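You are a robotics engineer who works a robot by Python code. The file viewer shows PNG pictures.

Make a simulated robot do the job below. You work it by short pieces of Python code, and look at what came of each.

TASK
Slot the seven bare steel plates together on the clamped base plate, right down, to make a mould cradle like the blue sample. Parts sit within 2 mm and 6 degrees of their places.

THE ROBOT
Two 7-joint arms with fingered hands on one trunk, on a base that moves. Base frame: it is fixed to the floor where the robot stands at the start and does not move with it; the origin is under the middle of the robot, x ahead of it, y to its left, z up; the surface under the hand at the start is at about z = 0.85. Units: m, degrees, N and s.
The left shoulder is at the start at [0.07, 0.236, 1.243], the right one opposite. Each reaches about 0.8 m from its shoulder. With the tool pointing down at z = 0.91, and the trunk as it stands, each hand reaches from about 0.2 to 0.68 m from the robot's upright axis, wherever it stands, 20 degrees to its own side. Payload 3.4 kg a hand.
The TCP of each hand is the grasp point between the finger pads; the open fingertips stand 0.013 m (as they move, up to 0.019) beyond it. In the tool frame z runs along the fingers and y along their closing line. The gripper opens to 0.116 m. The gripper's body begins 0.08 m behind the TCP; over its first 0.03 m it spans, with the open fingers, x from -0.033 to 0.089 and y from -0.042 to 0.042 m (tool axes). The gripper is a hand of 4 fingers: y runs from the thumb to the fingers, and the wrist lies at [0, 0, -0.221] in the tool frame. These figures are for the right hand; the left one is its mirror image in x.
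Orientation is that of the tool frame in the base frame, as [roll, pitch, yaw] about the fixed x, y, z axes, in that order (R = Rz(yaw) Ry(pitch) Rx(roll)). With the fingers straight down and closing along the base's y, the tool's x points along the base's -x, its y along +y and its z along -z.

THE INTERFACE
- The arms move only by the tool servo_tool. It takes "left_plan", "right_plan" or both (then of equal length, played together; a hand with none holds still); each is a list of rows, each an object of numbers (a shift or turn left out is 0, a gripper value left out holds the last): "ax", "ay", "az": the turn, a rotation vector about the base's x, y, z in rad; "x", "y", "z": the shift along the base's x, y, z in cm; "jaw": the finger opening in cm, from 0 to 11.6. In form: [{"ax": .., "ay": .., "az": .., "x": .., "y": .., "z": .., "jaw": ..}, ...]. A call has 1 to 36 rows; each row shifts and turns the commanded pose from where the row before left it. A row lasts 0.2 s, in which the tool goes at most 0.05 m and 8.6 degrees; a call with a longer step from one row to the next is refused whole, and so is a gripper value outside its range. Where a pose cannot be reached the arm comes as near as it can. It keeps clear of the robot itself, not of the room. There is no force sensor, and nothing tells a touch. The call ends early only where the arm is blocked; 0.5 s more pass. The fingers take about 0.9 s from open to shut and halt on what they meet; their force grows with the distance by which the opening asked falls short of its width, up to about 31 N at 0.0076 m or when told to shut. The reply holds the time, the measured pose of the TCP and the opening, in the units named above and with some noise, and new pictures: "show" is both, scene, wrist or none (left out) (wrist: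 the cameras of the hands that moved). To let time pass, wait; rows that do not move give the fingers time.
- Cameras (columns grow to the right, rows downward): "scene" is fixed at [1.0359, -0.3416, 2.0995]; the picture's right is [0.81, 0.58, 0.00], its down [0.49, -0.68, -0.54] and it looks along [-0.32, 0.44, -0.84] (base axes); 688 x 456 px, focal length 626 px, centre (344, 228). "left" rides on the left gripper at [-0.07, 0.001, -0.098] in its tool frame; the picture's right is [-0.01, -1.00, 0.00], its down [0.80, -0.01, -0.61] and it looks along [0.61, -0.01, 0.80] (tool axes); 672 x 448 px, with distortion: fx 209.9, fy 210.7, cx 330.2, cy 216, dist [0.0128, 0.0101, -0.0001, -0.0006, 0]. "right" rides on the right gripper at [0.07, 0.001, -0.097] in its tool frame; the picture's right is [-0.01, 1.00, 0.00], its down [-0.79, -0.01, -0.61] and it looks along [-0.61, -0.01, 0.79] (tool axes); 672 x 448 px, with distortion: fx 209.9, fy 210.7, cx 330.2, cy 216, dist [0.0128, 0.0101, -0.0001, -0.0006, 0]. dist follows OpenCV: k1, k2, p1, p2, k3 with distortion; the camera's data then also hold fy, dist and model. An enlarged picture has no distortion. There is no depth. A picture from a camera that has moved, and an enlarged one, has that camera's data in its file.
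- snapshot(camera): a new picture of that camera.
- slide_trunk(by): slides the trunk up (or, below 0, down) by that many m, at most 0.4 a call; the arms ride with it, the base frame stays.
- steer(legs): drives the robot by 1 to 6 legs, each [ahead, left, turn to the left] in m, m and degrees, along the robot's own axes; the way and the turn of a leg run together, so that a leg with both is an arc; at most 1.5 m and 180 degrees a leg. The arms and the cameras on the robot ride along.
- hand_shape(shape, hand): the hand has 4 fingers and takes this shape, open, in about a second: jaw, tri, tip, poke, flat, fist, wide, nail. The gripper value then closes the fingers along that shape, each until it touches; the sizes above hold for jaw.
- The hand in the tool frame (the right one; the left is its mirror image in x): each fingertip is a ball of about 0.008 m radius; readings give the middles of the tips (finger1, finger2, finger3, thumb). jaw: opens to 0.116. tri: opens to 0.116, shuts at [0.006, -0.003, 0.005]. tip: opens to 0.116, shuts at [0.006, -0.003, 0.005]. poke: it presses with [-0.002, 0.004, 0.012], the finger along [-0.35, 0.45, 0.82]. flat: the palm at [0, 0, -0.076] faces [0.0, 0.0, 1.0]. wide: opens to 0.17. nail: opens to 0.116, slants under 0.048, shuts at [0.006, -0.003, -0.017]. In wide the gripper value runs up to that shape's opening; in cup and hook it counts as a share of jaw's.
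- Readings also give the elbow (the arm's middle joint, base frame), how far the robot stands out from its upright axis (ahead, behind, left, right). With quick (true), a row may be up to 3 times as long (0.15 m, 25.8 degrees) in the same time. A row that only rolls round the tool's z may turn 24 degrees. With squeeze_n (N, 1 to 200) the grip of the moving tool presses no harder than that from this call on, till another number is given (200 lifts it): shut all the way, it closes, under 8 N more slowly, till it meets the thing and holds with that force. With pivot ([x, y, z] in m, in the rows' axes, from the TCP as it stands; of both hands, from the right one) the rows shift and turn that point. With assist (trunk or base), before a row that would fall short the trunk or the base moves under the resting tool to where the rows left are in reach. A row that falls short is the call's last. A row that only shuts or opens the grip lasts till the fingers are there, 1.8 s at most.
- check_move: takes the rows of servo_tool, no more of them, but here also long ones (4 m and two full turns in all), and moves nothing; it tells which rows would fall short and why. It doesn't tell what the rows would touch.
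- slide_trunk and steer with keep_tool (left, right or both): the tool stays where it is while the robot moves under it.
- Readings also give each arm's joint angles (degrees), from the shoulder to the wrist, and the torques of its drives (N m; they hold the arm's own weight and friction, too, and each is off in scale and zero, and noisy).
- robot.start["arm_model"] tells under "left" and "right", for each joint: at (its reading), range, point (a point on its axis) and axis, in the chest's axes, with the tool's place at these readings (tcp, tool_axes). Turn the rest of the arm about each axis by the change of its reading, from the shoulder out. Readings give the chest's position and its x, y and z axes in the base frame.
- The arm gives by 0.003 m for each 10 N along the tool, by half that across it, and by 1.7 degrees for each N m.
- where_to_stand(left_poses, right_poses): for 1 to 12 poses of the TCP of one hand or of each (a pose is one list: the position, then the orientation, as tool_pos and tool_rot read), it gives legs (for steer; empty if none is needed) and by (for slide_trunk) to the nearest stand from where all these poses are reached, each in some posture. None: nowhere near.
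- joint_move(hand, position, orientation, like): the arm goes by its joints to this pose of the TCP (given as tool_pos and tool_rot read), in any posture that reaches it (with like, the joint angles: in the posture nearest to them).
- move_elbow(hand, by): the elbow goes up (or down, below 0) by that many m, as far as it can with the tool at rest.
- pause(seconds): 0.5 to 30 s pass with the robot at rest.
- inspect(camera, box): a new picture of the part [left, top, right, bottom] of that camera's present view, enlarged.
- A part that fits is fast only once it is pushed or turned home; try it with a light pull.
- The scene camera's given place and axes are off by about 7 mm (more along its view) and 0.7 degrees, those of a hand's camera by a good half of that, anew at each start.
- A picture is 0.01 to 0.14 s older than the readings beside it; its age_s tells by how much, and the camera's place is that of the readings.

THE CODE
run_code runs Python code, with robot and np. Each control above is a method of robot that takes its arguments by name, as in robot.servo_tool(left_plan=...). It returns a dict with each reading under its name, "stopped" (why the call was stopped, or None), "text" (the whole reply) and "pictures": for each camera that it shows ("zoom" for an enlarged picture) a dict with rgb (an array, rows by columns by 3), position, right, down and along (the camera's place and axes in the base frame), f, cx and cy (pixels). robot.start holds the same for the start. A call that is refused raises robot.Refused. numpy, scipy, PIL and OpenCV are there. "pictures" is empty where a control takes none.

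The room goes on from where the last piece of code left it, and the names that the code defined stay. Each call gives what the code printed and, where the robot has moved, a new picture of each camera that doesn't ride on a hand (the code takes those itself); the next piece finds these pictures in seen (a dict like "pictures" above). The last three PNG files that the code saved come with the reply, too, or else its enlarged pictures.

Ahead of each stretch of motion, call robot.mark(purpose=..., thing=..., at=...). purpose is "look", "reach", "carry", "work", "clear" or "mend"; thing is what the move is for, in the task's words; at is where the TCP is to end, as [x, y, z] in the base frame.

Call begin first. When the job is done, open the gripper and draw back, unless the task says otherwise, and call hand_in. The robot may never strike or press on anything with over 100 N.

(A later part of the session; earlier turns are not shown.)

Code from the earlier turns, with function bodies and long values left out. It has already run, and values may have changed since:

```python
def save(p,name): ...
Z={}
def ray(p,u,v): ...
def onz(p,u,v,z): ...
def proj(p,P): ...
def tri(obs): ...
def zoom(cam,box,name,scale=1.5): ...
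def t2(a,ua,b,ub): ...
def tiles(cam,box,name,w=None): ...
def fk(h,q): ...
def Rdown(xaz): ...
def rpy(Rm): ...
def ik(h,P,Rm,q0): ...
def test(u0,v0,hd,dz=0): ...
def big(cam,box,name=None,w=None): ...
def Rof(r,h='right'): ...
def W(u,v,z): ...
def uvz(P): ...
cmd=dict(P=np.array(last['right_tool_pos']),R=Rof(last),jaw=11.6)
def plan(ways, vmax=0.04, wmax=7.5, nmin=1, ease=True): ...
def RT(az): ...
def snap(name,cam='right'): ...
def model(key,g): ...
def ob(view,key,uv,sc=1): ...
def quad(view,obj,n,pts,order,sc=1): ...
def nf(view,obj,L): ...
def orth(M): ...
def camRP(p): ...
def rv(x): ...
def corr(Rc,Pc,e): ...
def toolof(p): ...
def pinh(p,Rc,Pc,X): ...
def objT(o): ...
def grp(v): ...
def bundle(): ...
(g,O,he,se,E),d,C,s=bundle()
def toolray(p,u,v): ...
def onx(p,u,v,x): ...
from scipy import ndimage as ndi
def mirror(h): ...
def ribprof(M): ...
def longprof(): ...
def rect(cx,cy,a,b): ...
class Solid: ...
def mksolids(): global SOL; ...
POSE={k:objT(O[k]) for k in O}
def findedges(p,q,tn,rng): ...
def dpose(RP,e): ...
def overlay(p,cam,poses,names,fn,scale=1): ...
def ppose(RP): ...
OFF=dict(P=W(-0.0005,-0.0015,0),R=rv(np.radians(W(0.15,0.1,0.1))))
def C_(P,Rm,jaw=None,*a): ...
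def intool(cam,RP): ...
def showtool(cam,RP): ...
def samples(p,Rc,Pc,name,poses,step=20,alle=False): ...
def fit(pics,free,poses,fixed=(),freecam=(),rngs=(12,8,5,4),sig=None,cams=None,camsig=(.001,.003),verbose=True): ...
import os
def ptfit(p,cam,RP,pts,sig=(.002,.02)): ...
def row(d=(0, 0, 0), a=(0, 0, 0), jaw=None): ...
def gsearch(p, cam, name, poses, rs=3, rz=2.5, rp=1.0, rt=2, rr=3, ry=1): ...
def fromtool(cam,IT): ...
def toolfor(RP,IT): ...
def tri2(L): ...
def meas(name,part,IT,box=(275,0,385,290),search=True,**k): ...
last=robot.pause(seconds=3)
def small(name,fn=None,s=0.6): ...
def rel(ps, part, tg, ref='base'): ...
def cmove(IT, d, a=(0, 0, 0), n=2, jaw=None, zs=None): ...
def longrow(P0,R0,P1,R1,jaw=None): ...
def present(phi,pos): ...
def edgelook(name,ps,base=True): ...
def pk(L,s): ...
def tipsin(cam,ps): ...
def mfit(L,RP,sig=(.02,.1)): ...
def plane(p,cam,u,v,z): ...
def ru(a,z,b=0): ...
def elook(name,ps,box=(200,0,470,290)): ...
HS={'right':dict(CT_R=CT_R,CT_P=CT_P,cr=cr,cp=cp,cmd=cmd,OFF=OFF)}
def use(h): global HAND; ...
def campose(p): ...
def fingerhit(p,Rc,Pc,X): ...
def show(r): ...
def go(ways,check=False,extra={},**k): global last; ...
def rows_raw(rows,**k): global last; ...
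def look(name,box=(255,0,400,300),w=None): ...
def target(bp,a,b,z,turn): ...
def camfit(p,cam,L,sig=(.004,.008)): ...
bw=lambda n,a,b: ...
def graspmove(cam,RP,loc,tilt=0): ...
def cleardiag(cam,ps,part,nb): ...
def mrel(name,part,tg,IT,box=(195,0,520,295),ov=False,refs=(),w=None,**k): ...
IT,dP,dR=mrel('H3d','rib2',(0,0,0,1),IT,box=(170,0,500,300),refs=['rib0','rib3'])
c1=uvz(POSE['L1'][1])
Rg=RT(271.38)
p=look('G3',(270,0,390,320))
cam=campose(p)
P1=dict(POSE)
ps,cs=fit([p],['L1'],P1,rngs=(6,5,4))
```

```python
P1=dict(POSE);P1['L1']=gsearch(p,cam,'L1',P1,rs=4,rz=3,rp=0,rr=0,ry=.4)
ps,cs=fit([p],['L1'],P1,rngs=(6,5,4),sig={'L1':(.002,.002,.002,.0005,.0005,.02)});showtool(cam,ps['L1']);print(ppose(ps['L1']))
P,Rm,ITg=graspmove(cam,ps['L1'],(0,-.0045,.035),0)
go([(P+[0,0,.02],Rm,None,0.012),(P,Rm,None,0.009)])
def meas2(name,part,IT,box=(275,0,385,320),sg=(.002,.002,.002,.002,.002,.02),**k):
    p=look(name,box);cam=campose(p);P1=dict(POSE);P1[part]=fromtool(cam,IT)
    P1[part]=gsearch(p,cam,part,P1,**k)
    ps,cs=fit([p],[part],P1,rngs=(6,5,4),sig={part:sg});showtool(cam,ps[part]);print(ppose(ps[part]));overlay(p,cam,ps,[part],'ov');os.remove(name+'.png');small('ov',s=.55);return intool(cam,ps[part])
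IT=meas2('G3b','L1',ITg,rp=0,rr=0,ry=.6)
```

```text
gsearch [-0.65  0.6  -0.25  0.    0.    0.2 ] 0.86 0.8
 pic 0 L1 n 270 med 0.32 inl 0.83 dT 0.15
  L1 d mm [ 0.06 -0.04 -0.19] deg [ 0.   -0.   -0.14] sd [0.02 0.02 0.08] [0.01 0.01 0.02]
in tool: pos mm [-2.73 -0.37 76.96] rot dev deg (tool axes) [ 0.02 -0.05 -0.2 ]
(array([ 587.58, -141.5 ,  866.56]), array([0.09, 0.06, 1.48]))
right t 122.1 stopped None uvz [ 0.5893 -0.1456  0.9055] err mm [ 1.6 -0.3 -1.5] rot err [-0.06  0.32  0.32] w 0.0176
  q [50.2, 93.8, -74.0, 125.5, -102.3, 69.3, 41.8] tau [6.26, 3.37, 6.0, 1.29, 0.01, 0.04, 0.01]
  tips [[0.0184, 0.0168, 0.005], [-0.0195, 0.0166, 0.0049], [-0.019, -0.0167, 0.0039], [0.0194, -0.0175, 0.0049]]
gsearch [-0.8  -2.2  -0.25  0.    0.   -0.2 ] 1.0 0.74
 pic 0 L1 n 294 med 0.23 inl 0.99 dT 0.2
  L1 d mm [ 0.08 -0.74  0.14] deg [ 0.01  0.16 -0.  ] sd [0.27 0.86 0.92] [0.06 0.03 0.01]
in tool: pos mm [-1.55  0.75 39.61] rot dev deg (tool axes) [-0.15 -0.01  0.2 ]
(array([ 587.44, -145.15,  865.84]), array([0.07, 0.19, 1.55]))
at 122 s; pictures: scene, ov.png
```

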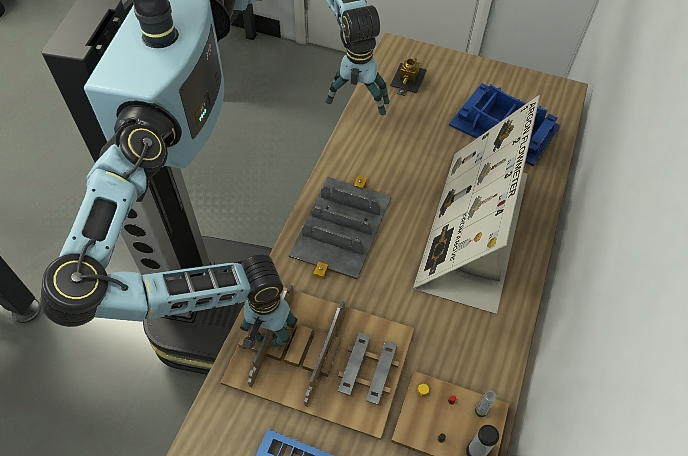

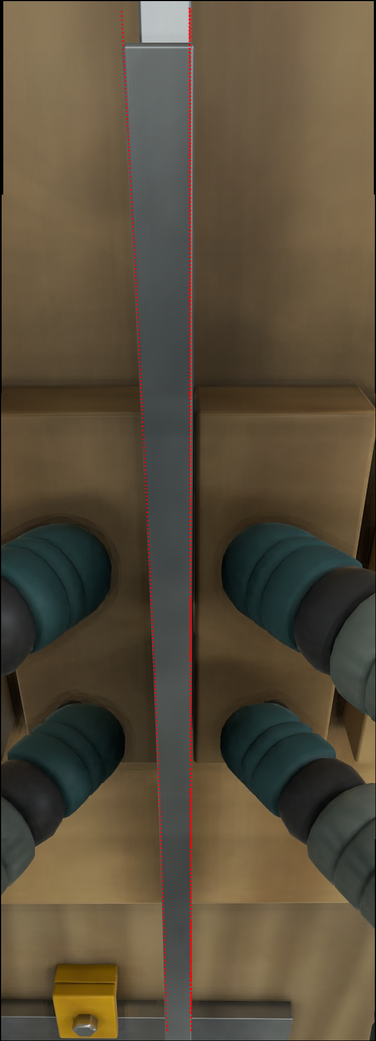

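```python
IT=meas2('G3b','L1',(IT[0],np.array([-.0065,.00075,.038])),box=(275,0,385,352),rs=2,rp=0,rr=1,ry=.4)
```

```text
gsearch [-0.05 -1.2   2.    0.    0.    0.  ] 1.0 0.84
 pic 0 L1 n 303 med 0.28 inl 0.99 dT 0.06
  L1 d mm [-0.07 -0.   -0.2 ] deg [ 0.02  0.04 -0.02] sd [0.06 0.09 0.91] [0.06 0.03 0.01]
in tool: pos mm [-5.3   0.87 36.2 ] rot dev deg (tool axes) [-0.2  -0.03  0.23]
(array([ 587.21, -141.42,  869.25]), array([0.08, 0.23, 1.53]))
at 122 s; pictures: ov.png
```

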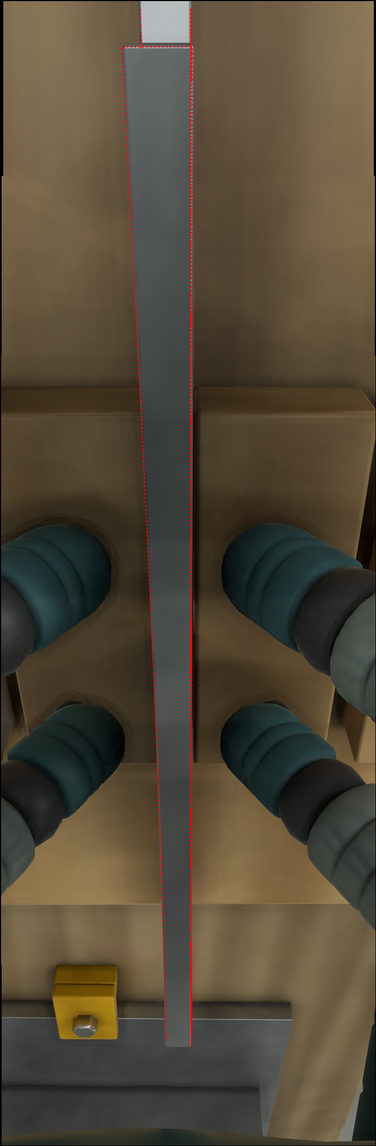

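```python
import inspect as _i
def fingerhit(p,Rc,Pc,X):
    r=p.get('read');out=np.zeros(len(X),bool)
    if r is None: return out
    for h in('right','left'):
        if p['cam']==h: Rt=Rc@HS[h]['cr'].T;Pt=Pc-Rt@HS[h]['cp']
        else: Rt=Rof(r,h);Pt=np.array(r[h+'_tool_pos'])
        o=Rt.T@(Pc-Pt);Y=(X-Pt)@Rt;d=Y-o;Ln=np.linalg.norm(d,axis=1);d=d/Ln[:,None];sp=[]
        for i_,t in enumerate(r[h+'_fingertips']):
            sg=1 if i_<2 else -1;y=t[1]*sg;x=np.sign(t[0])*.019;k=(y-.022)/.044
            J=np.array([[x,sg*y,.004,.009],[x,sg*(y+.0095-.008*k),-.012,.0105],[x,sg*(y+.029-.026*k),-.035,.014],[x,sg*.029,-.079,.015]])
            for i in range(3): sp+=list(np.linspace(J[i],J[i+1],8))
        for x in(-.019,.019):
            for y in np.linspace(-.03,.03,13): sp.append([x,y,-.091,.012 if p['cam']==h else .02])
        if p['cam']!=h:
            for z in np.linspace(-.11,-.25,8): sp.append([0,0,z,.05])
            for x in np.linspace(.03,.075,5): sp.append([x*(1 if h=='right' else -1),0,-.11,.02])
        sp=np.array(sp);c=sp[:,:3]-o;t=np.clip(d@c.T,0,Ln[:,None]);dist=np.linalg.norm(d[:,None,:]*t[...,None]-c[None],axis=2)
        out|=(dist<sp[:,3]).any(1)
    return out
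p=Z['G3b'];cam=campose(p);P1=dict(POSE);P1['L1']=fromtool(cam,IT);P1['L1']=gsearch(p,cam,'L1',P1,rs=1,rz=2.5,rp=0,rr=0,ry=.2,rt=.5)
ps,cs=fit([p],['L1'],P1,rngs=(6,5,4),sig={'L1':(.002,.002,.002,.001,.001,.02)});showtool(cam,ps['L1']);print(ppose(ps['L1']));IT=intool(cam,ps['L1'])
rows_raw([row((-0.8,0,0)),row(),row(),dict(jaw=0)])
robot.mark(purpose='carry',thing='first long plate',at=[float(x) for x in W(0.5724,0.184,0.895)])
rows_raw([row((0,0,3)),row((0,0,4))])
IT=meas2('G3c','L1',(IT[0],IT[1]*[1,0,1]),box=(275,0,385,352),rs=1.6,rz=2,rp=0,rr=2,ry=.6)
```

```text
gsearch [ 0.1 -0.4 -2.5  0.   0.   0. ] 0.78 0.81
 pic 0 L1 n 314 med 0.24 inl 0.98 dT 0.16
  L1 d mm [-0.01 -0.1  -0.37] deg [0.   0.01 0.  ] sd [0.02 0.03 0.06] [0.03 0.02 0.01]
in tool: pos mm [-4.8   0.79 39.06] rot dev deg (tool axes) [-0.2  -0.03  0.22]
(array([ 587.31, -141.91,  866.39]), array([0.09, 0.24, 1.53]))
right t 124.0 stopped None uvz [ 0.5869 -0.1453  0.9056] err mm [-0.  -0.  -1.4] rot err [-0.06  0.32  0.32] w 0.0009
  q [50.1, 93.9, -74.1, 125.8, -102.5, 69.2, 42.0] tau [6.84, 3.8, 6.87, 1.22, 0.02, 0.14, -0.03]
  tips [[0.0192, 0.0095, 0.0038], [-0.0186, 0.0087, 0.0038], [-0.0183, -0.0055, 0.0037], [0.0192, -0.0054, 0.0039]]
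right t 125.1 stopped None uvz [ 0.5891 -0.1449  0.914 ] err mm [ 2.2  0.4 -0. ] rot err [0.04 0.32 0.32] w 0.0009
  q [50.6, 94.6, -73.4, 126.5, -101.6, 70.0, 41.9] tau [8.36, 3.81, 8.19, 1.12, 0.07, 0.08, 0.07]
  tips [[0.0192, 0.0095, 0.0038], [-0.0186, 0.0087, 0.0038], [-0.0183, -0.0055, 0.0037], [0.0192, -0.0054, 0.0039]]
gsearch [-2.   -0.6   0.75  0.    1.5  -0.6 ] 0.97 0.63
 pic 0 L1 n 291 med 0.51 inl 0.97 dT 0.11
  L1 d mm [-0.17 -0.03 -0.07] deg [ 0.01 -0.12  0.26] sd [0.03 0.05 0.09] [0.06 0.04 0.02]
in tool: pos mm [-4.19  3.22 38.36] rot dev deg (tool axes) [-1.58 -0.04  0.56]
(array([ 583.17, -141.49,  873.64]), array([0.11, 1.64, 1.1 ]))
at 125 s; pictures: scene, ov.png
```

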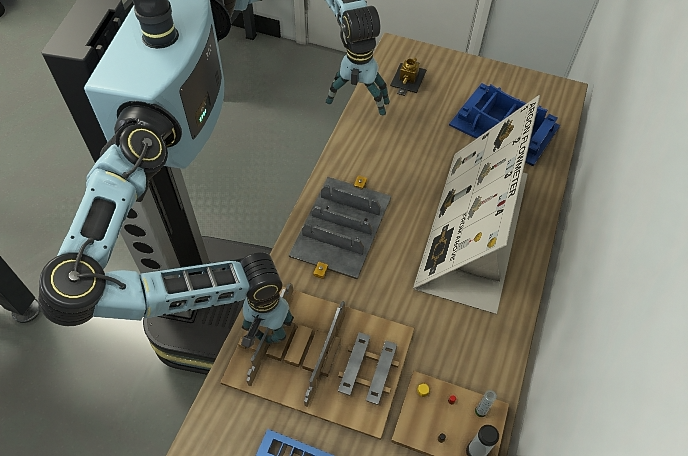

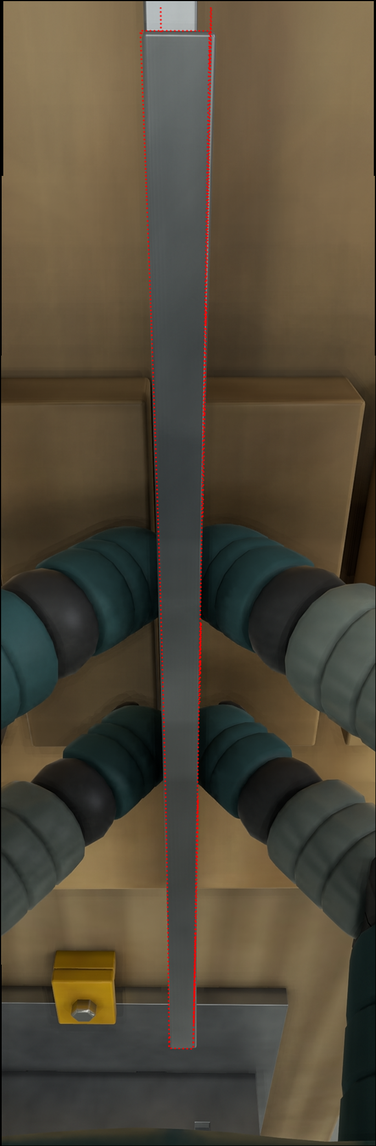

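```python
def fitL(p,cam,part,RP,verbose=True):
    # long plate seen edge-on: try several leans about its top edge and keep the one with the best edges
    best=None
    for r_ in np.arange(-5,5.1,.4):
        c=np.array([0,0,.056]);Rr_=rv([0,np.radians(r_),0]);Q=(RP[0]@Rr_,RP[1]+RP[0]@(c-Rr_@c))
        X=np.array([[t,s,g['hb']] for t in(-.0028,.0028) for s in np.arange(-.0935,-.085,.0005)])
        q=pinh(p,*cam,X@Q[0].T+Q[1]);ok=(q[:,1]>6)&(q[:,1]<pinh(p,*cam,Q[0]@np.array([0,-g['c'],g['H']])+Q[1])[0,1]-10)
        if ok.sum()<2: continue
        gx=np.linalg.norm(p['gx'],axis=2);sc_=ndi.map_coordinates(gx,[q[ok,1],q[ok,0]],order=1).mean()
        if best is None or sc_>best[0]: best=(sc_,r_,Q)
    if best: print('lean',best[:2]);RP=best[2]
    P1=dict(POSE);P1[part]=RP
    ps,cs=fit([p],[part],P1,cams=[cam],rngs=(8,6,4),sig={part:(.002,.002,.002,.002,.005,.02)},verbose=verbose);return ps
p=Z['G3c'];cam=campose(p);ps=fitL(p,cam,'L1',fromtool(cam,IT));showtool(cam,ps['L1']);print(ppose(ps['L1']));IT=intool(cam,ps['L1'])
overlay(p,cam,ps,['L1'],'ov');small('ov',s=.55)
```

```text
lean (np.float32(25.568224), np.float64(-3.3999999999999986))
 pic 0 L1 n 199 med 0.14 inl 1.0 dT 0.15
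  L1 d mm [-0.05 -0.   -0.01] deg [-0.01 -0.07  0.08] sd [0.1  0.05 0.1 ] [0.06 0.11 0.02]
in tool: pos mm [-4.16 -0.05 38.36] rot dev deg (tool axes) [ 1.89 -0.01  0.48]
(array([ 586.43, -141.43,  873.63]), array([ 0.11, -1.82,  1.17]))
at 125 s; pictures: ov.png
```

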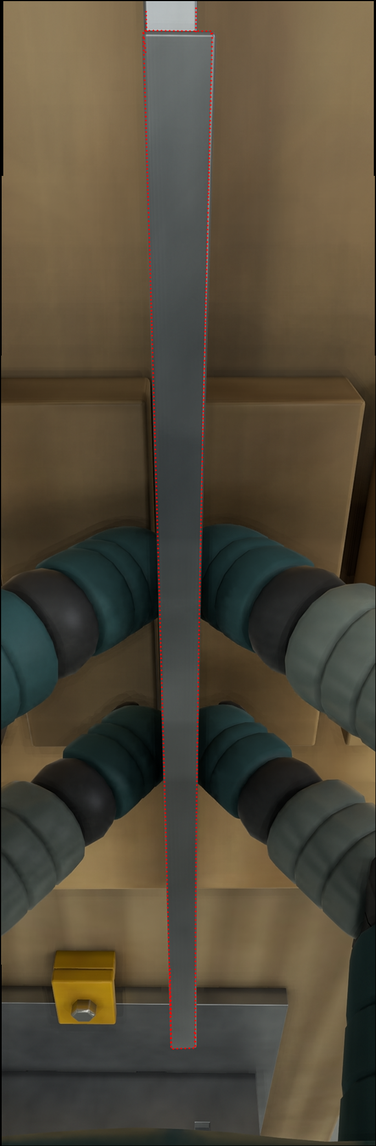

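```python
Ph,Rh=toolfor(target(POSE['base'],-.050,0,.055,0),IT);print(uvz(Ph))
OFF['P']=W(0.0008,-0.0005,0.0);OFF['R']=rv(np.radians(W(-0.2,0.15,0.3)))
Pa,Ra=toolfor((POSE['L1'][0],W(0.587,-0.135,0.893)),IT);Pb,Rb_=toolfor((POSE['base'][0],W(0.581,-0.025,0.927)),IT)
ways=[C_(Pa,Ra,None,0.01),C_(Pb,Rb_,None,0.016),C_(Ph+W(0,-.012,.015),Rh,None,0.02),C_(Ph,Rh,None,0.007)]
go(ways,wmax=5,check=True);go(ways,wmax=5)
def multi(name,part,IT,tg,refs,rbox,lbox=(290,195,430,330),sbox=(280,165,400,280),lean=True):
    p=look(name,rbox);os.remove(name+'.png');c0=campose(p);P1=dict(POSE);P1[part]=fromtool(c0,IT)
    cam=fit([p],[],P1,fixed=['base']+refs,freecam=[0],rngs=(30,16,8,4),camsig=(.002,.003),verbose=False)[1][0]
    P1[part]=fromtool(cam,IT)
    if lean:
        P1[part]=gsearch(p,cam,part,P1,rs=1,rz=1,rp=0,rt=1,rr=0,ry=.6);P1[part]=fitL(p,cam,part,P1[part],False)[part]
    print('hand camera alone:');rel(P1,part,tg)
    l=big('left',list(lbox));l['read']=last;s_=big('scene',list(sbox));s_['read']=last
    cl=fit([l],[],P1,fixed=['base']+refs,freecam=[0],rngs=(25,14,8,4),camsig=(.002,.004),verbose=False)[1][0]
    cs_=fit([s_],[],P1,fixed=['base']+refs,freecam=[0],rngs=(8,5,4),camsig=(.001,.0005),verbose=False)[1][0]
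    ps,cs=fit([p,l,s_],[part],P1,fixed=['base']+refs,freecam=[0,1,2],cams=[cam,cl,cs_],rngs=(7,5,4),camsig=(.001,.002),sig={part:(.002,.01)},verbose=False)
    showtool(cs[0],ps[part]);dP,dR=rel(ps,part,tg)
    overlay(p,cs[0],ps,['base',part]+refs,'ov');small('ov',s=.5);overlay(l,cs[1],ps,[part],'ov2');overlay(s_,cs[2],ps,[part],'ov3',1.2)
    Z[name+'all']=(p,l,s_,ps,cs)
    return intool(cs[0],ps[part]),dP,dR
IT,dP,dR=multi('H4','L1',IT,(-.05,0,0,0),['rib0','rib2','rib3'],(130,0,410,345))
```

```text
[0.5736 0.1845 0.9501]
24 every row is in reach
right t 131.0 stopped None uvz [0.5743 0.184  0.9507] err mm [ 1.4 -1.   0.6] rot err [ 0.01  0.16 -0.  ] w 0.0009
  q [64.7, 28.9, -77.4, 113.8, -108.5, 98.2, 90.4] tau [15.63, -1.11, 9.14, 2.84, 0.02, 0.07, -0.07]
  tips [[0.0192, 0.0095, 0.0038], [-0.0186, 0.0087, 0.0038], [-0.0183, -0.0055, 0.0037], [0.0192, -0.0054, 0.0039]]
gsearch [ 0.2   0.2  -0.25  0.    0.    0.2 ] 0.99 0.73
lean (np.float32(13.123729), np.float64(0.600000000000005))
hand camera alone:
REL L1 pos [ 0.66 -0.36 54.59] rot [0.37 0.63 0.05]
in tool: pos mm [-3.99 -0.35 38.03] rot dev deg (tool axes) [2.   0.47 0.34]
REL L1 pos [ 1.2  -0.62 54.96] rot [-0.14  0.05  0.02]
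at 131 s; pictures: scene, ov.png, ov2.png, ov3.png
```

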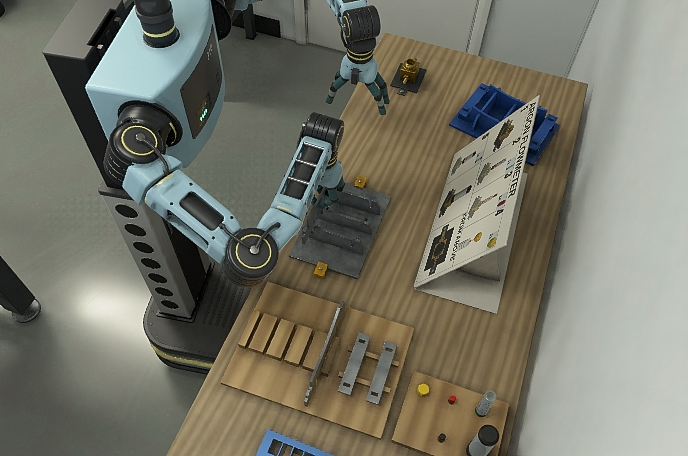

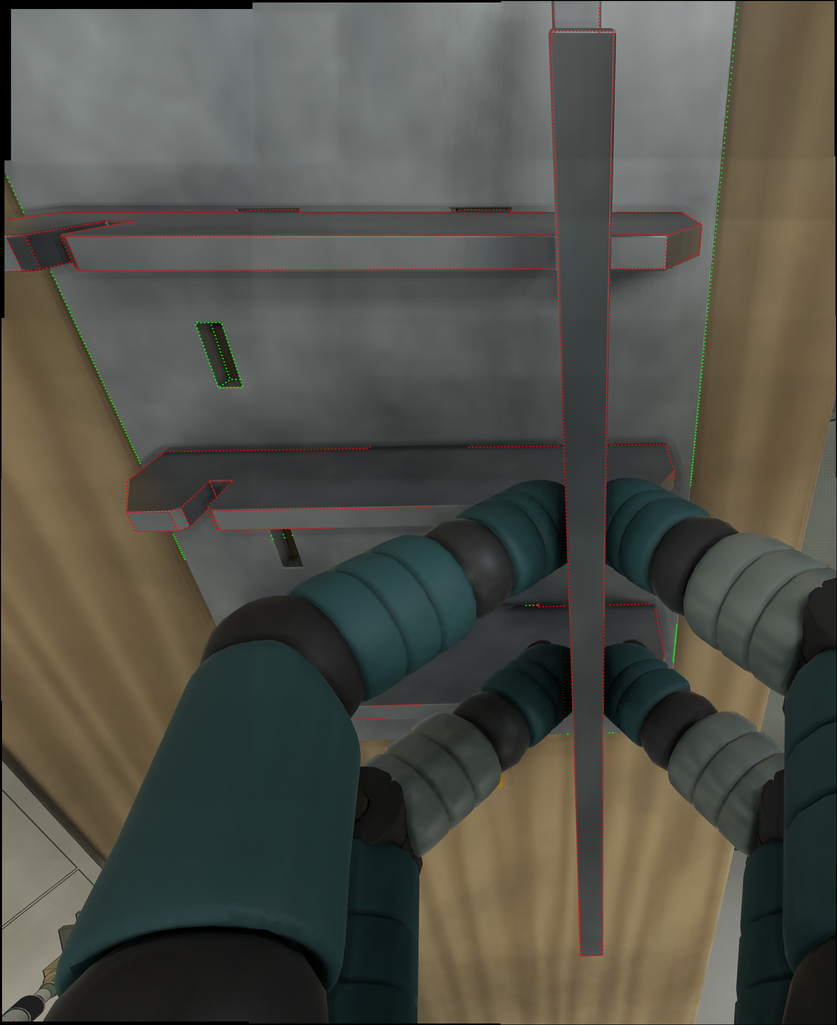

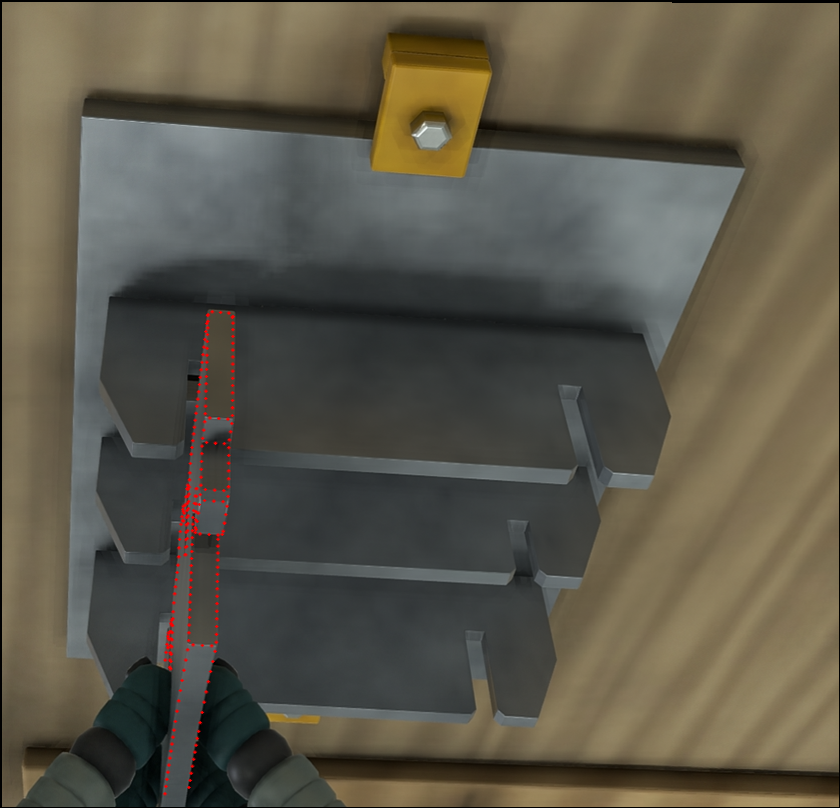

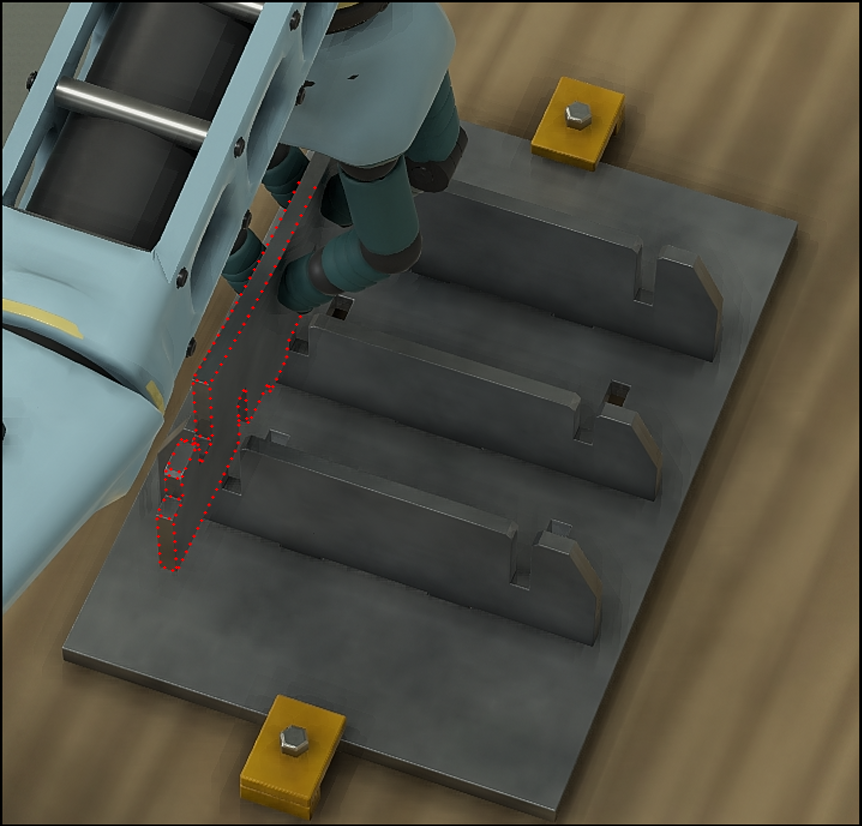

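```python
cmove(IT,(-1.05,0.55,0),(0,0,0),zs=[0,-2.5,-3,-3.5,-4,-4,-4,-4,-3])
IT,dP,dR=multi('H4b','L1',IT,(-.05,0,0,0),['rib0','rib2','rib3'],(130,0,410,345));os.remove('ov.png')
```

```text
right t 133.2 stopped None uvz [0.574  0.1842 0.9224] err mm [ 2.2 -1.4  0.3] rot err [ 0.01  0.16 -0.  ] w 0.0008
  q [62.4, 28.8, -79.9, 112.2, -111.9, 95.1, 89.4] tau [15.07, -1.82, 7.88, 2.21, 0.0, -0.04, -0.04]
  tips [[0.0192, 0.0095, 0.0038], [-0.0186, 0.0087, 0.0038], [-0.0183, -0.0055, 0.0037], [0.0192, -0.0054, 0.0039]]
gsearch [ 0.05 -0.2   0.25  0.    0.    0.  ] 0.98 0.68
lean (np.float32(11.784911), np.float64(0.20000000000000462))
hand camera alone:
REL L1 pos [ 0.13 -0.01 26.91] rot [-0.16  0.3   0.17]
in tool: pos mm [-3.77 -0.33 37.82] rot dev deg (tool axes) [1.85 0.51 0.23]
REL L1 pos [ 0.23 -0.04 26.7 ] rot [-0.26  0.2   0.13]
at 133 s; pictures: scene, ov2.png, ov3.png
```

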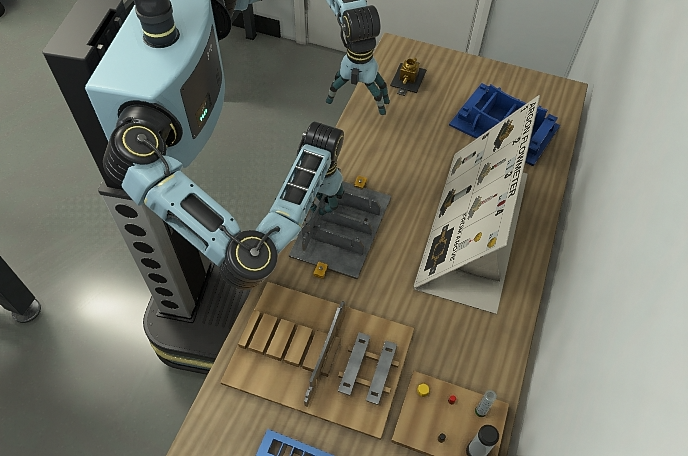

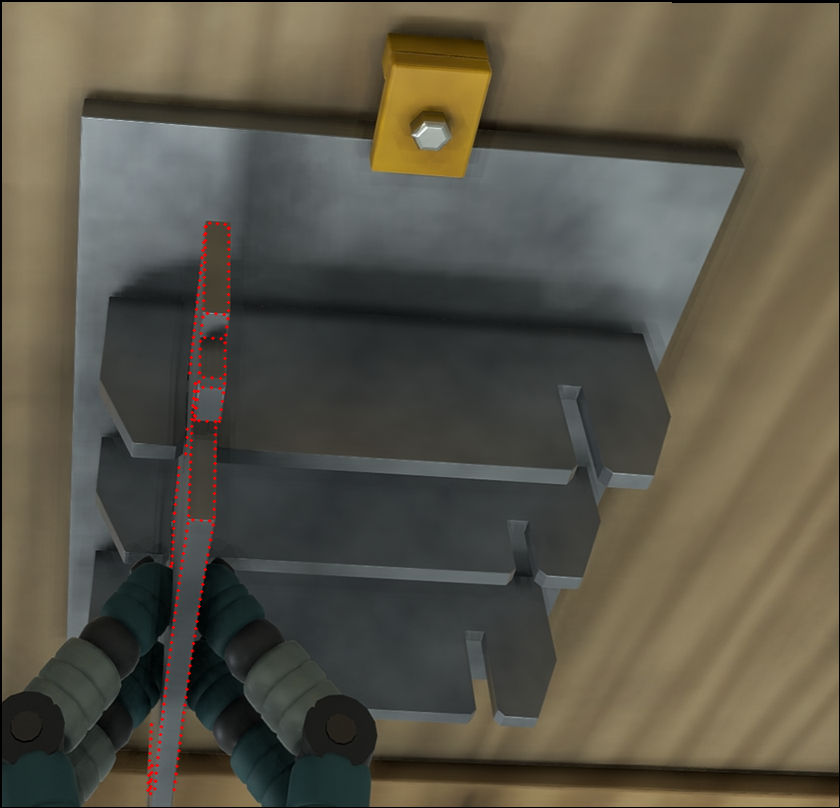

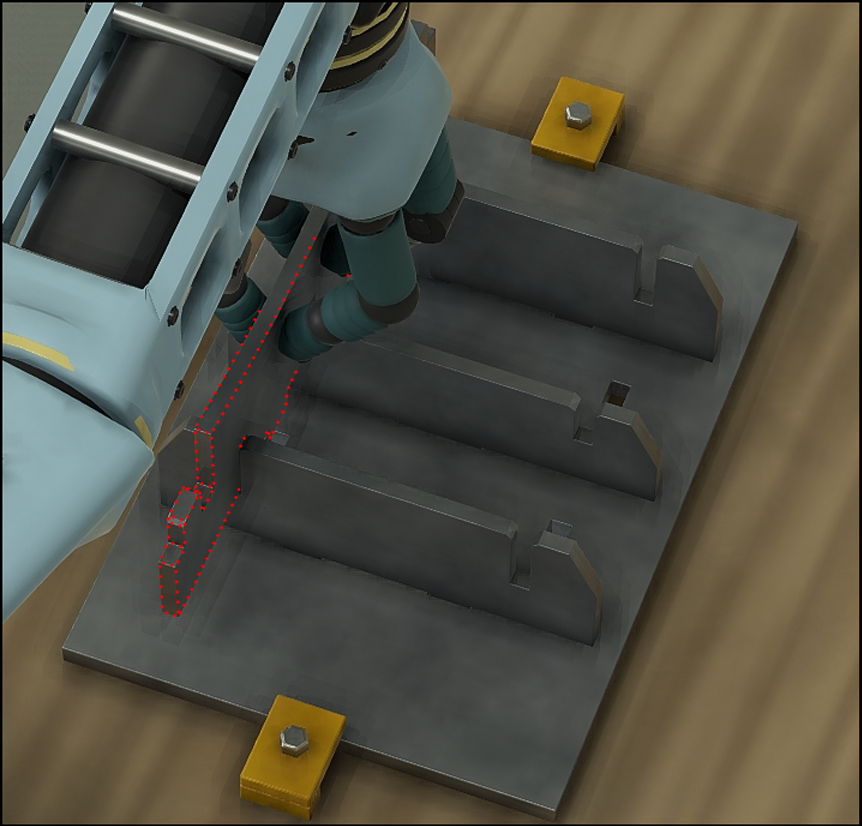

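```python
robot.mark(purpose='work',thing='first long plate',at=[float(x) for x in W(0.574,0.184,0.895)])
r=cmove(IT,(-0.15,0,0),(0,0,0),zs=[-2.5,-3,-3.5,-3.5,-3.5,-2.5,-2,-2])
ez=(np.array(r['right_tool_pos'])-cmd['P'])[2]*1000
if ez<1.5:
    cmove(IT,(0,0,0),(0,0,0),zs=[-2.2,-2.2,-1.8])
IT,dP,dR=multi('H4c','L1',IT,(-.05,0,0,0),['rib0','rib2','rib3'],(130,0,410,345));os.remove('ov.png')
```

```text
right t 135.2 stopped None uvz [0.5732 0.1851 0.9   ] err mm [ 1.6 -0.4  0.4] rot err [-0.09  0.16 -0.  ] w 0.0008
  q [60.6, 28.6, -81.8, 110.4, -114.4, 92.7, 88.6] tau [15.32, -2.46, 9.06, 2.93, -0.18, -0.31, -0.05]
  tips [[0.0192, 0.0095, 0.0038], [-0.019, 0.0077, 0.003], [-0.0187, -0.0069, 0.004], [0.0192, -0.0054, 0.0039]]
right t 136.0 stopped None uvz [0.5731 0.1843 0.8969] err mm [ 1.5 -1.2  3.5] rot err [ 0.11  0.16 -0.  ] w 0.0008
  q [60.3, 28.6, -82.0, 110.2, -114.9, 92.3, 88.4] tau [12.17, -1.87, 5.61, 1.94, 0.18, -0.24, -0.04]
  tips [[0.0192, 0.0078, 0.004], [-0.019, 0.0077, 0.003], [-0.0187, -0.0069, 0.004], [0.0191, -0.0067, 0.0044]]
gsearch [ 0.35 -0.    0.    0.    0.    0.2 ] 0.97 0.68
lean (np.float32(12.130364), np.float64(1.0000000000000053))
hand camera alone:
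REL L1 pos [-0.83 -0.67  1.09] rot [-0.3   1.    0.27]
in tool: pos mm [-3.54 -0.16 37.88] rot dev deg (tool axes) [1.4  0.77 0.12]
REL L1 pos [-0.36 -0.91  0.97] rot [-0.57  0.54  0.19]
at 136 s; pictures: scene, ov2.png, ov3.png
```

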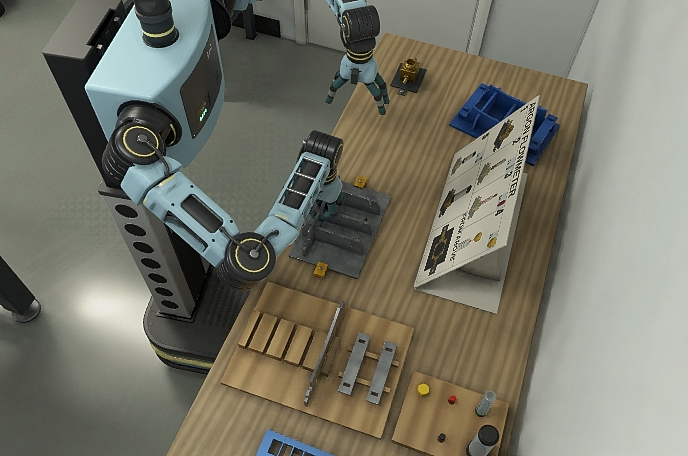

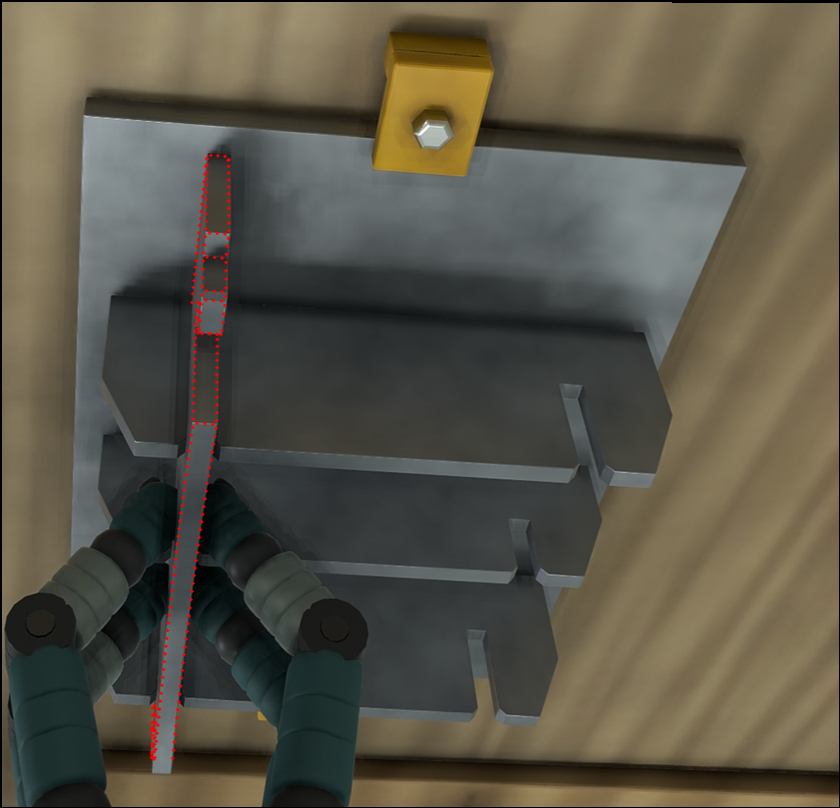

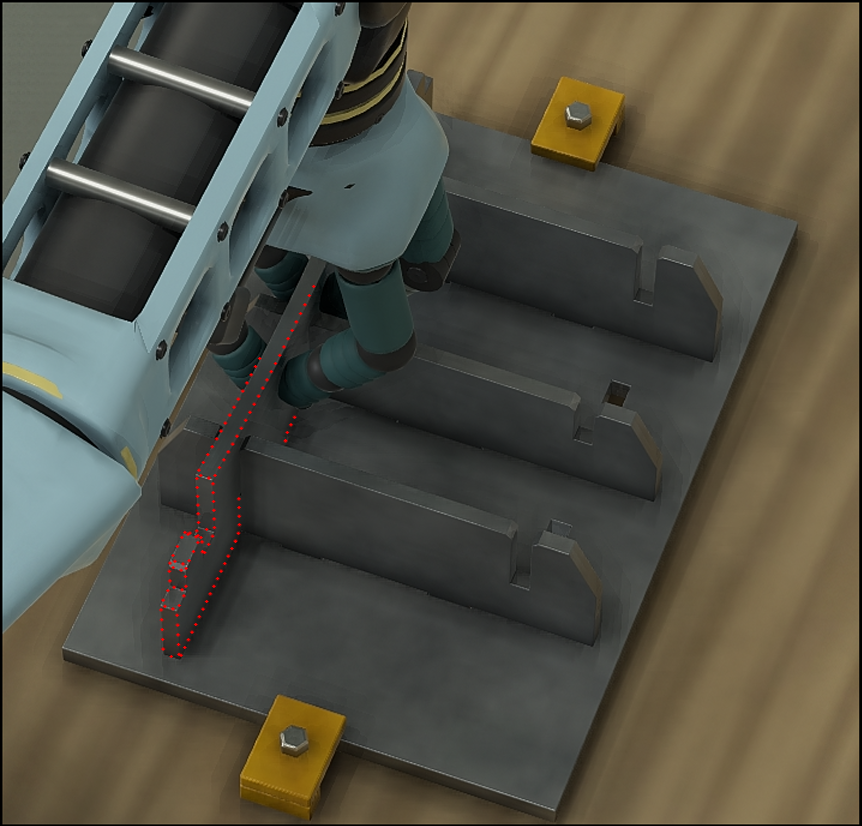

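```python
cmove(IT,(0,0.2,-0.6),(0.7,0,0),zs=[-0.6,0])
robot.mark(purpose='clear',thing='first long plate',at=[float(x) for x in W(0.574,0.184,0.94)])
rows_raw([row(jaw=0.9),row((0,0,2),jaw=1.7),row((0,0,5)),row((0,0,15)),row((0,0,25))])
OFF['P']=W(0.001,-0.0005,0.0);OFF['R']=rv(np.radians(W(0.0,0.2,0.1)))
c4=uvz(POSE['L4'][1]);Rg=RT(271.35)
robot.mark(purpose='reach',thing='second long plate',at=[float(x) for x in W(c4[0],c4[1]-.0045,0.907)])
go([C_(W(0.59,0.14,0.97),RT(270.3),None),C_(W(c4[0]-.005,c4[1]+.04,0.975),Rg,None,0.04),C_(W(c4[0],c4[1]-.004,0.945),Rg,None,0.02)])
def survey(parts,name='sv'):
    l=big('left',[290,195,430,330]);l['read']=last;s_=big('scene',[280,165,400,280]);s_['read']=last
    pics=[l,s_];cams=[]
    for p_,k in zip(pics,[dict(rngs=(25,14,8,4),camsig=(.002,.004)),dict(rngs=(8,5,4),camsig=(.001,.0005))]):
        cams.append(fit([p_],[],POSE,fixed=['base'],freecam=[0],verbose=False,**k)[1][0])
    ps,cs=fit(pics,parts,POSE,fixed=['base'],freecam=[0,1],cams=cams,rngs=(7,5,4),camsig=(.001,.002),verbose=False)
    for k in parts: rel(ps,k,TG[k])
    overlay(l,cs[0],ps,[],'ov2');overlay(s_,cs[1],ps,[],'ov3',1.3);Z[name]=(l,s_,ps,cs);return ps
TG=dict(rib0=(0,-.06,0,-1),rib3=(0,.06,0,1),rib2=(0,0,0,1),L1=(-.05,0,0,0),L4=(.05,0,0,0))
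POSE['L1']=target(POSE['base'],*TG['L1'])
ps=survey(['rib0','rib2','rib3','L1'])
p=look('G4',(270,0,390,330));cam=campose(p);P1=dict(POSE)
P1['L4']=gsearch(p,cam,'L4',P1,rs=4,rz=3,rp=0,rr=3,ry=.4)
ps4,cs=fit([p],['L4'],P1,rngs=(6,5,4),sig={'L4':(.002,.002,.002,.0005,.02,.02)});showtool(cam,ps4['L4']);print(ppose(ps4['L4']))
overlay(p,cam,ps4,['L4'],'ov');os.remove('G4.png');small('ov',s=.5)
```

```text
right t 136.5 stopped None uvz [0.5731 0.1843 0.8968] err mm [ 1.5 -0.9  4. ] rot err [-0.49  0.26 -0.  ] w 0.0009
  q [60.2, 28.8, -81.9, 110.2, -114.8, 92.1, 88.2] tau [11.2, -1.36, 5.05, 2.1, 0.07, -0.36, -0.02]
  tips [[0.0192, 0.0078, 0.004], [-0.019, 0.0077, 0.003], [-0.0187, -0.0069, 0.004], [0.0191, -0.0067, 0.0044]]
right t 138.7 stopped None uvz [0.573  0.1857 0.9408] err mm [1.3 0.4 1. ] rot err [-0.29  0.16  0.1 ] w 0.018
  q [63.6, 28.9, -78.1, 113.4, -109.9, 96.8, 90.1] tau [14.18, -1.39, 7.23, 1.83, 0.11, 0.15, -0.02]
  tips [[0.0188, 0.0162, 0.0045], [-0.0189, 0.0166, 0.0038], [-0.0189, -0.0169, 0.0046], [0.0185, -0.0176, 0.004]]
right t 142.5 stopped None uvz [ 0.709  -0.1438  0.946 ] err mm [ 1.3 -1.   1. ] rot err [-0.    0.3   0.05] w 0.018
  q [59.7, 73.8, -68.1, 99.7, -99.3, 84.2, 32.8] tau [11.66, 2.16, 7.35, 1.5, -0.01, 0.05, 0.01]
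  tips [[0.0188, 0.0162, 0.0045], [-0.0189, 0.0166, 0.0038], [-0.0189, -0.0169, 0.0046], [0.0185, -0.0176, 0.004]]
REL rib0 pos [-0.19  0.12  0.13] rot [ 0.07 -0.03 -0.4 ]
REL rib2 pos [ 0.04  0.26 -0.19] rot [ 0.17 -0.06 -0.22]
REL rib3 pos [0.06 0.39 0.17] rot [-0.06 -0.03 -0.02]
REL L1 pos [-0.33  0.59  0.28] rot [ 0.1   0.07 -0.01]
gsearch [-1.25  1.8   0.75  0.    0.    0.2 ] 0.83 0.82
 pic 0 L4 n 272 med 0.4 inl 0.93 dT 0.17
  L4 d mm [ 0.08  0.05 -0.01] deg [-0.05 -0.2  -0.04] sd [0.04 0.02 0.07] [0.01 0.05 0.02]
in tool: pos mm [-4.53 -0.14 77.77] rot dev deg (tool axes) [ 0.17  0.23 -0.21]
(array([ 707.45, -137.48,  866.9 ]), array([-0.24, -0.18,  1.5 ]))
at 142 s; pictures: scene, ov2.png, ov3.png, ov.png
```

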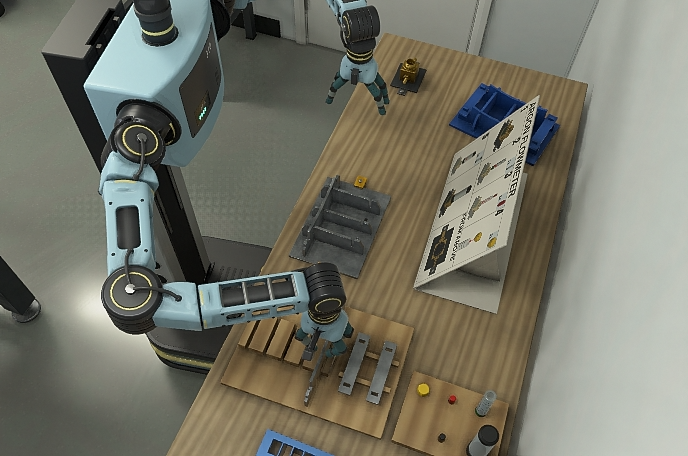

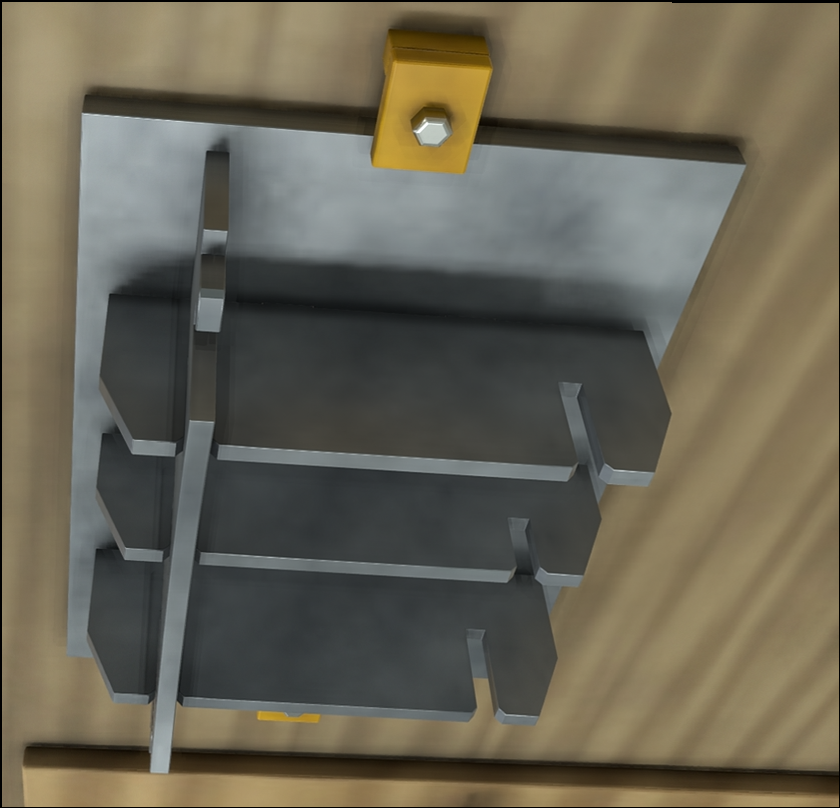

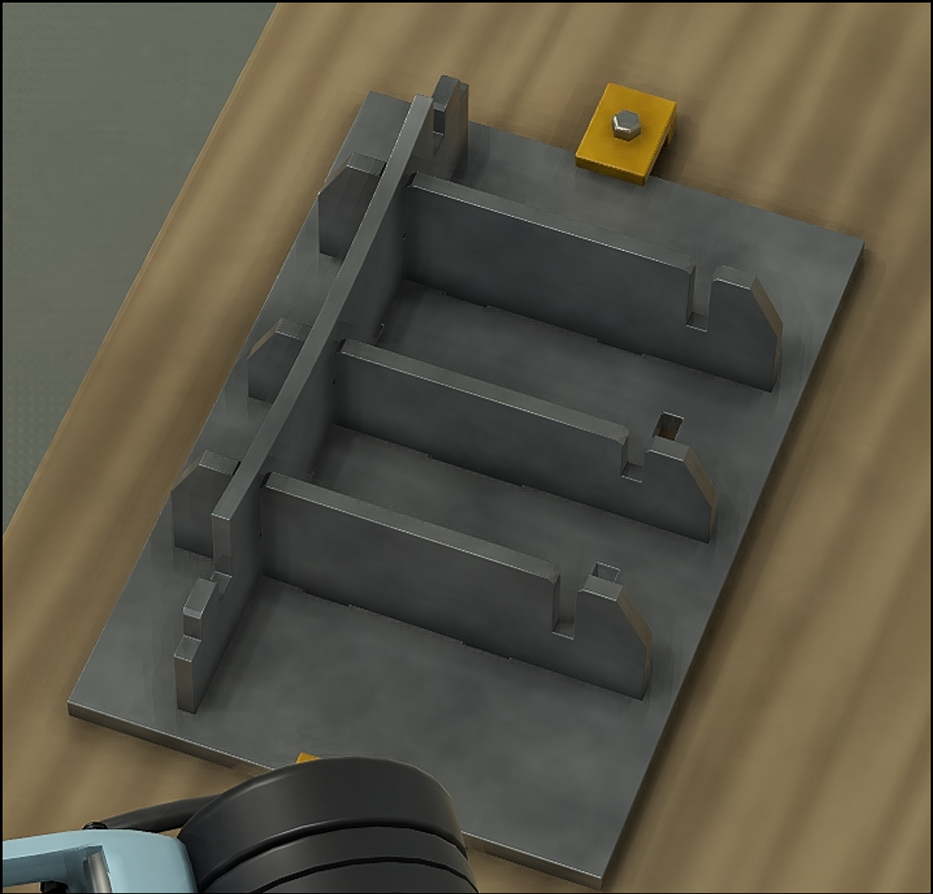

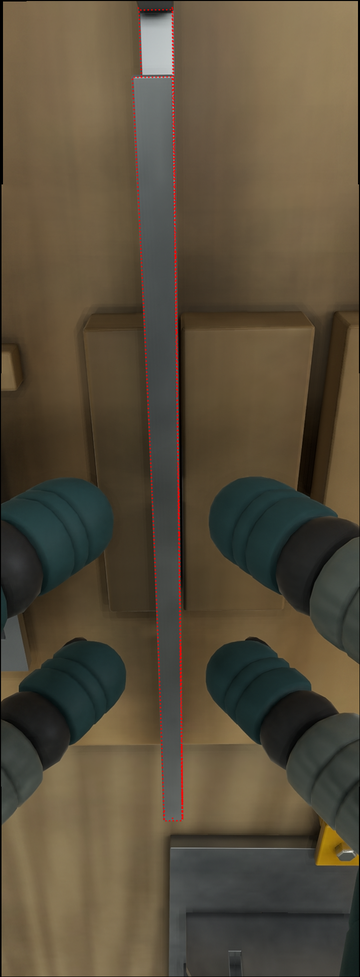

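```python
for k in['rib0','rib2','rib3','L1']: POSE[k]=(ps[k][0],np.r_[ps[k][1][:2],POSE['base'][1][2]])
P,Rm,ITg=graspmove(cam,ps4['L4'],(0,-.005,.035),0)
rows,Pn,Rn_,Jn=plan([(P+[0,0,.02],Rm,None,0.012),(P,Rm,None,0.009)])
rows_raw(rows+[row(),dict(jaw=0)])
robot.mark(purpose='carry',thing='second long plate',at=[float(x) for x in W(0.6724,0.184,0.895)])
rows_raw([row((0,0,3)),row((0,0,4))])
p=look('G4c',(275,0,385,352));os.remove('G4c.png');cam=campose(p);P1=dict(POSE);P1['L4']=fromtool(cam,(ITg[0],ITg[1]-[0,0,.0007]))
P1['L4']=gsearch(p,cam,'L4',P1,rs=2.4,rz=2.5,rp=0,rt=2.5,rr=0,ry=.8)
ps4=fitL(p,cam,'L4',P1['L4']);showtool(cam,ps4['L4']);print(ppose(ps4['L4']));IT=intool(cam,ps4['L4'])
overlay(p,cam,ps4,['L4'],'ov');small('ov',s=.5)
```

```text
right t 146.0 stopped None uvz [ 0.7085 -0.1438  0.9065] err mm [ 0.8 -0.7 -0.3] rot err [0.03 0.37 0.24] w 0.004
  q [56.1, 72.1, -69.9, 97.2, -101.8, 79.0, 32.0] tau [14.43, 3.46, 9.69, 1.21, -0.05, 0.09, -0.09]
  tips [[0.0183, 0.0091, 0.0044], [-0.0187, 0.0087, 0.0039], [-0.019, -0.0052, 0.0035], [0.019, -0.0069, 0.0027]]
right t 147.0 stopped None uvz [ 0.71   -0.1437  0.9136] err mm [ 2.3 -0.6 -0.2] rot err [-0.07  0.37  0.24] w 0.004
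  q [56.8, 72.4, -69.4, 97.8, -101.5, 80.2, 32.2] tau [14.63, 2.27, 10.27, 1.43, 0.07, 0.05, 0.02]
  tips [[0.0183, 0.0091, 0.0044], [-0.0187, 0.0087, 0.0039], [-0.019, -0.0052, 0.0035], [0.019, -0.0069, 0.0027]]
gsearch [-1.45  0.   -0.25  0.    0.   -0.  ] 0.87 0.58
lean (np.float32(24.91172), np.float64(-0.19999999999999574))
 pic 0 L4 n 199 med 0.1 inl 1.0 dT 0.18
  L4 d mm [0.21 0.02 0.06] deg [ 0.01  0.01 -0.24] sd [0.1  0.05 0.1 ] [0.06 0.11 0.02]
in tool: pos mm [-5.01  1.04 38.99] rot dev deg (tool axes) [ 0.19 -0.01  0.24]
(array([ 708.84, -138.95,  875.64]), array([-0.26, -0.27,  1.41]))
at 147 s; pictures: scene, ov.png
```

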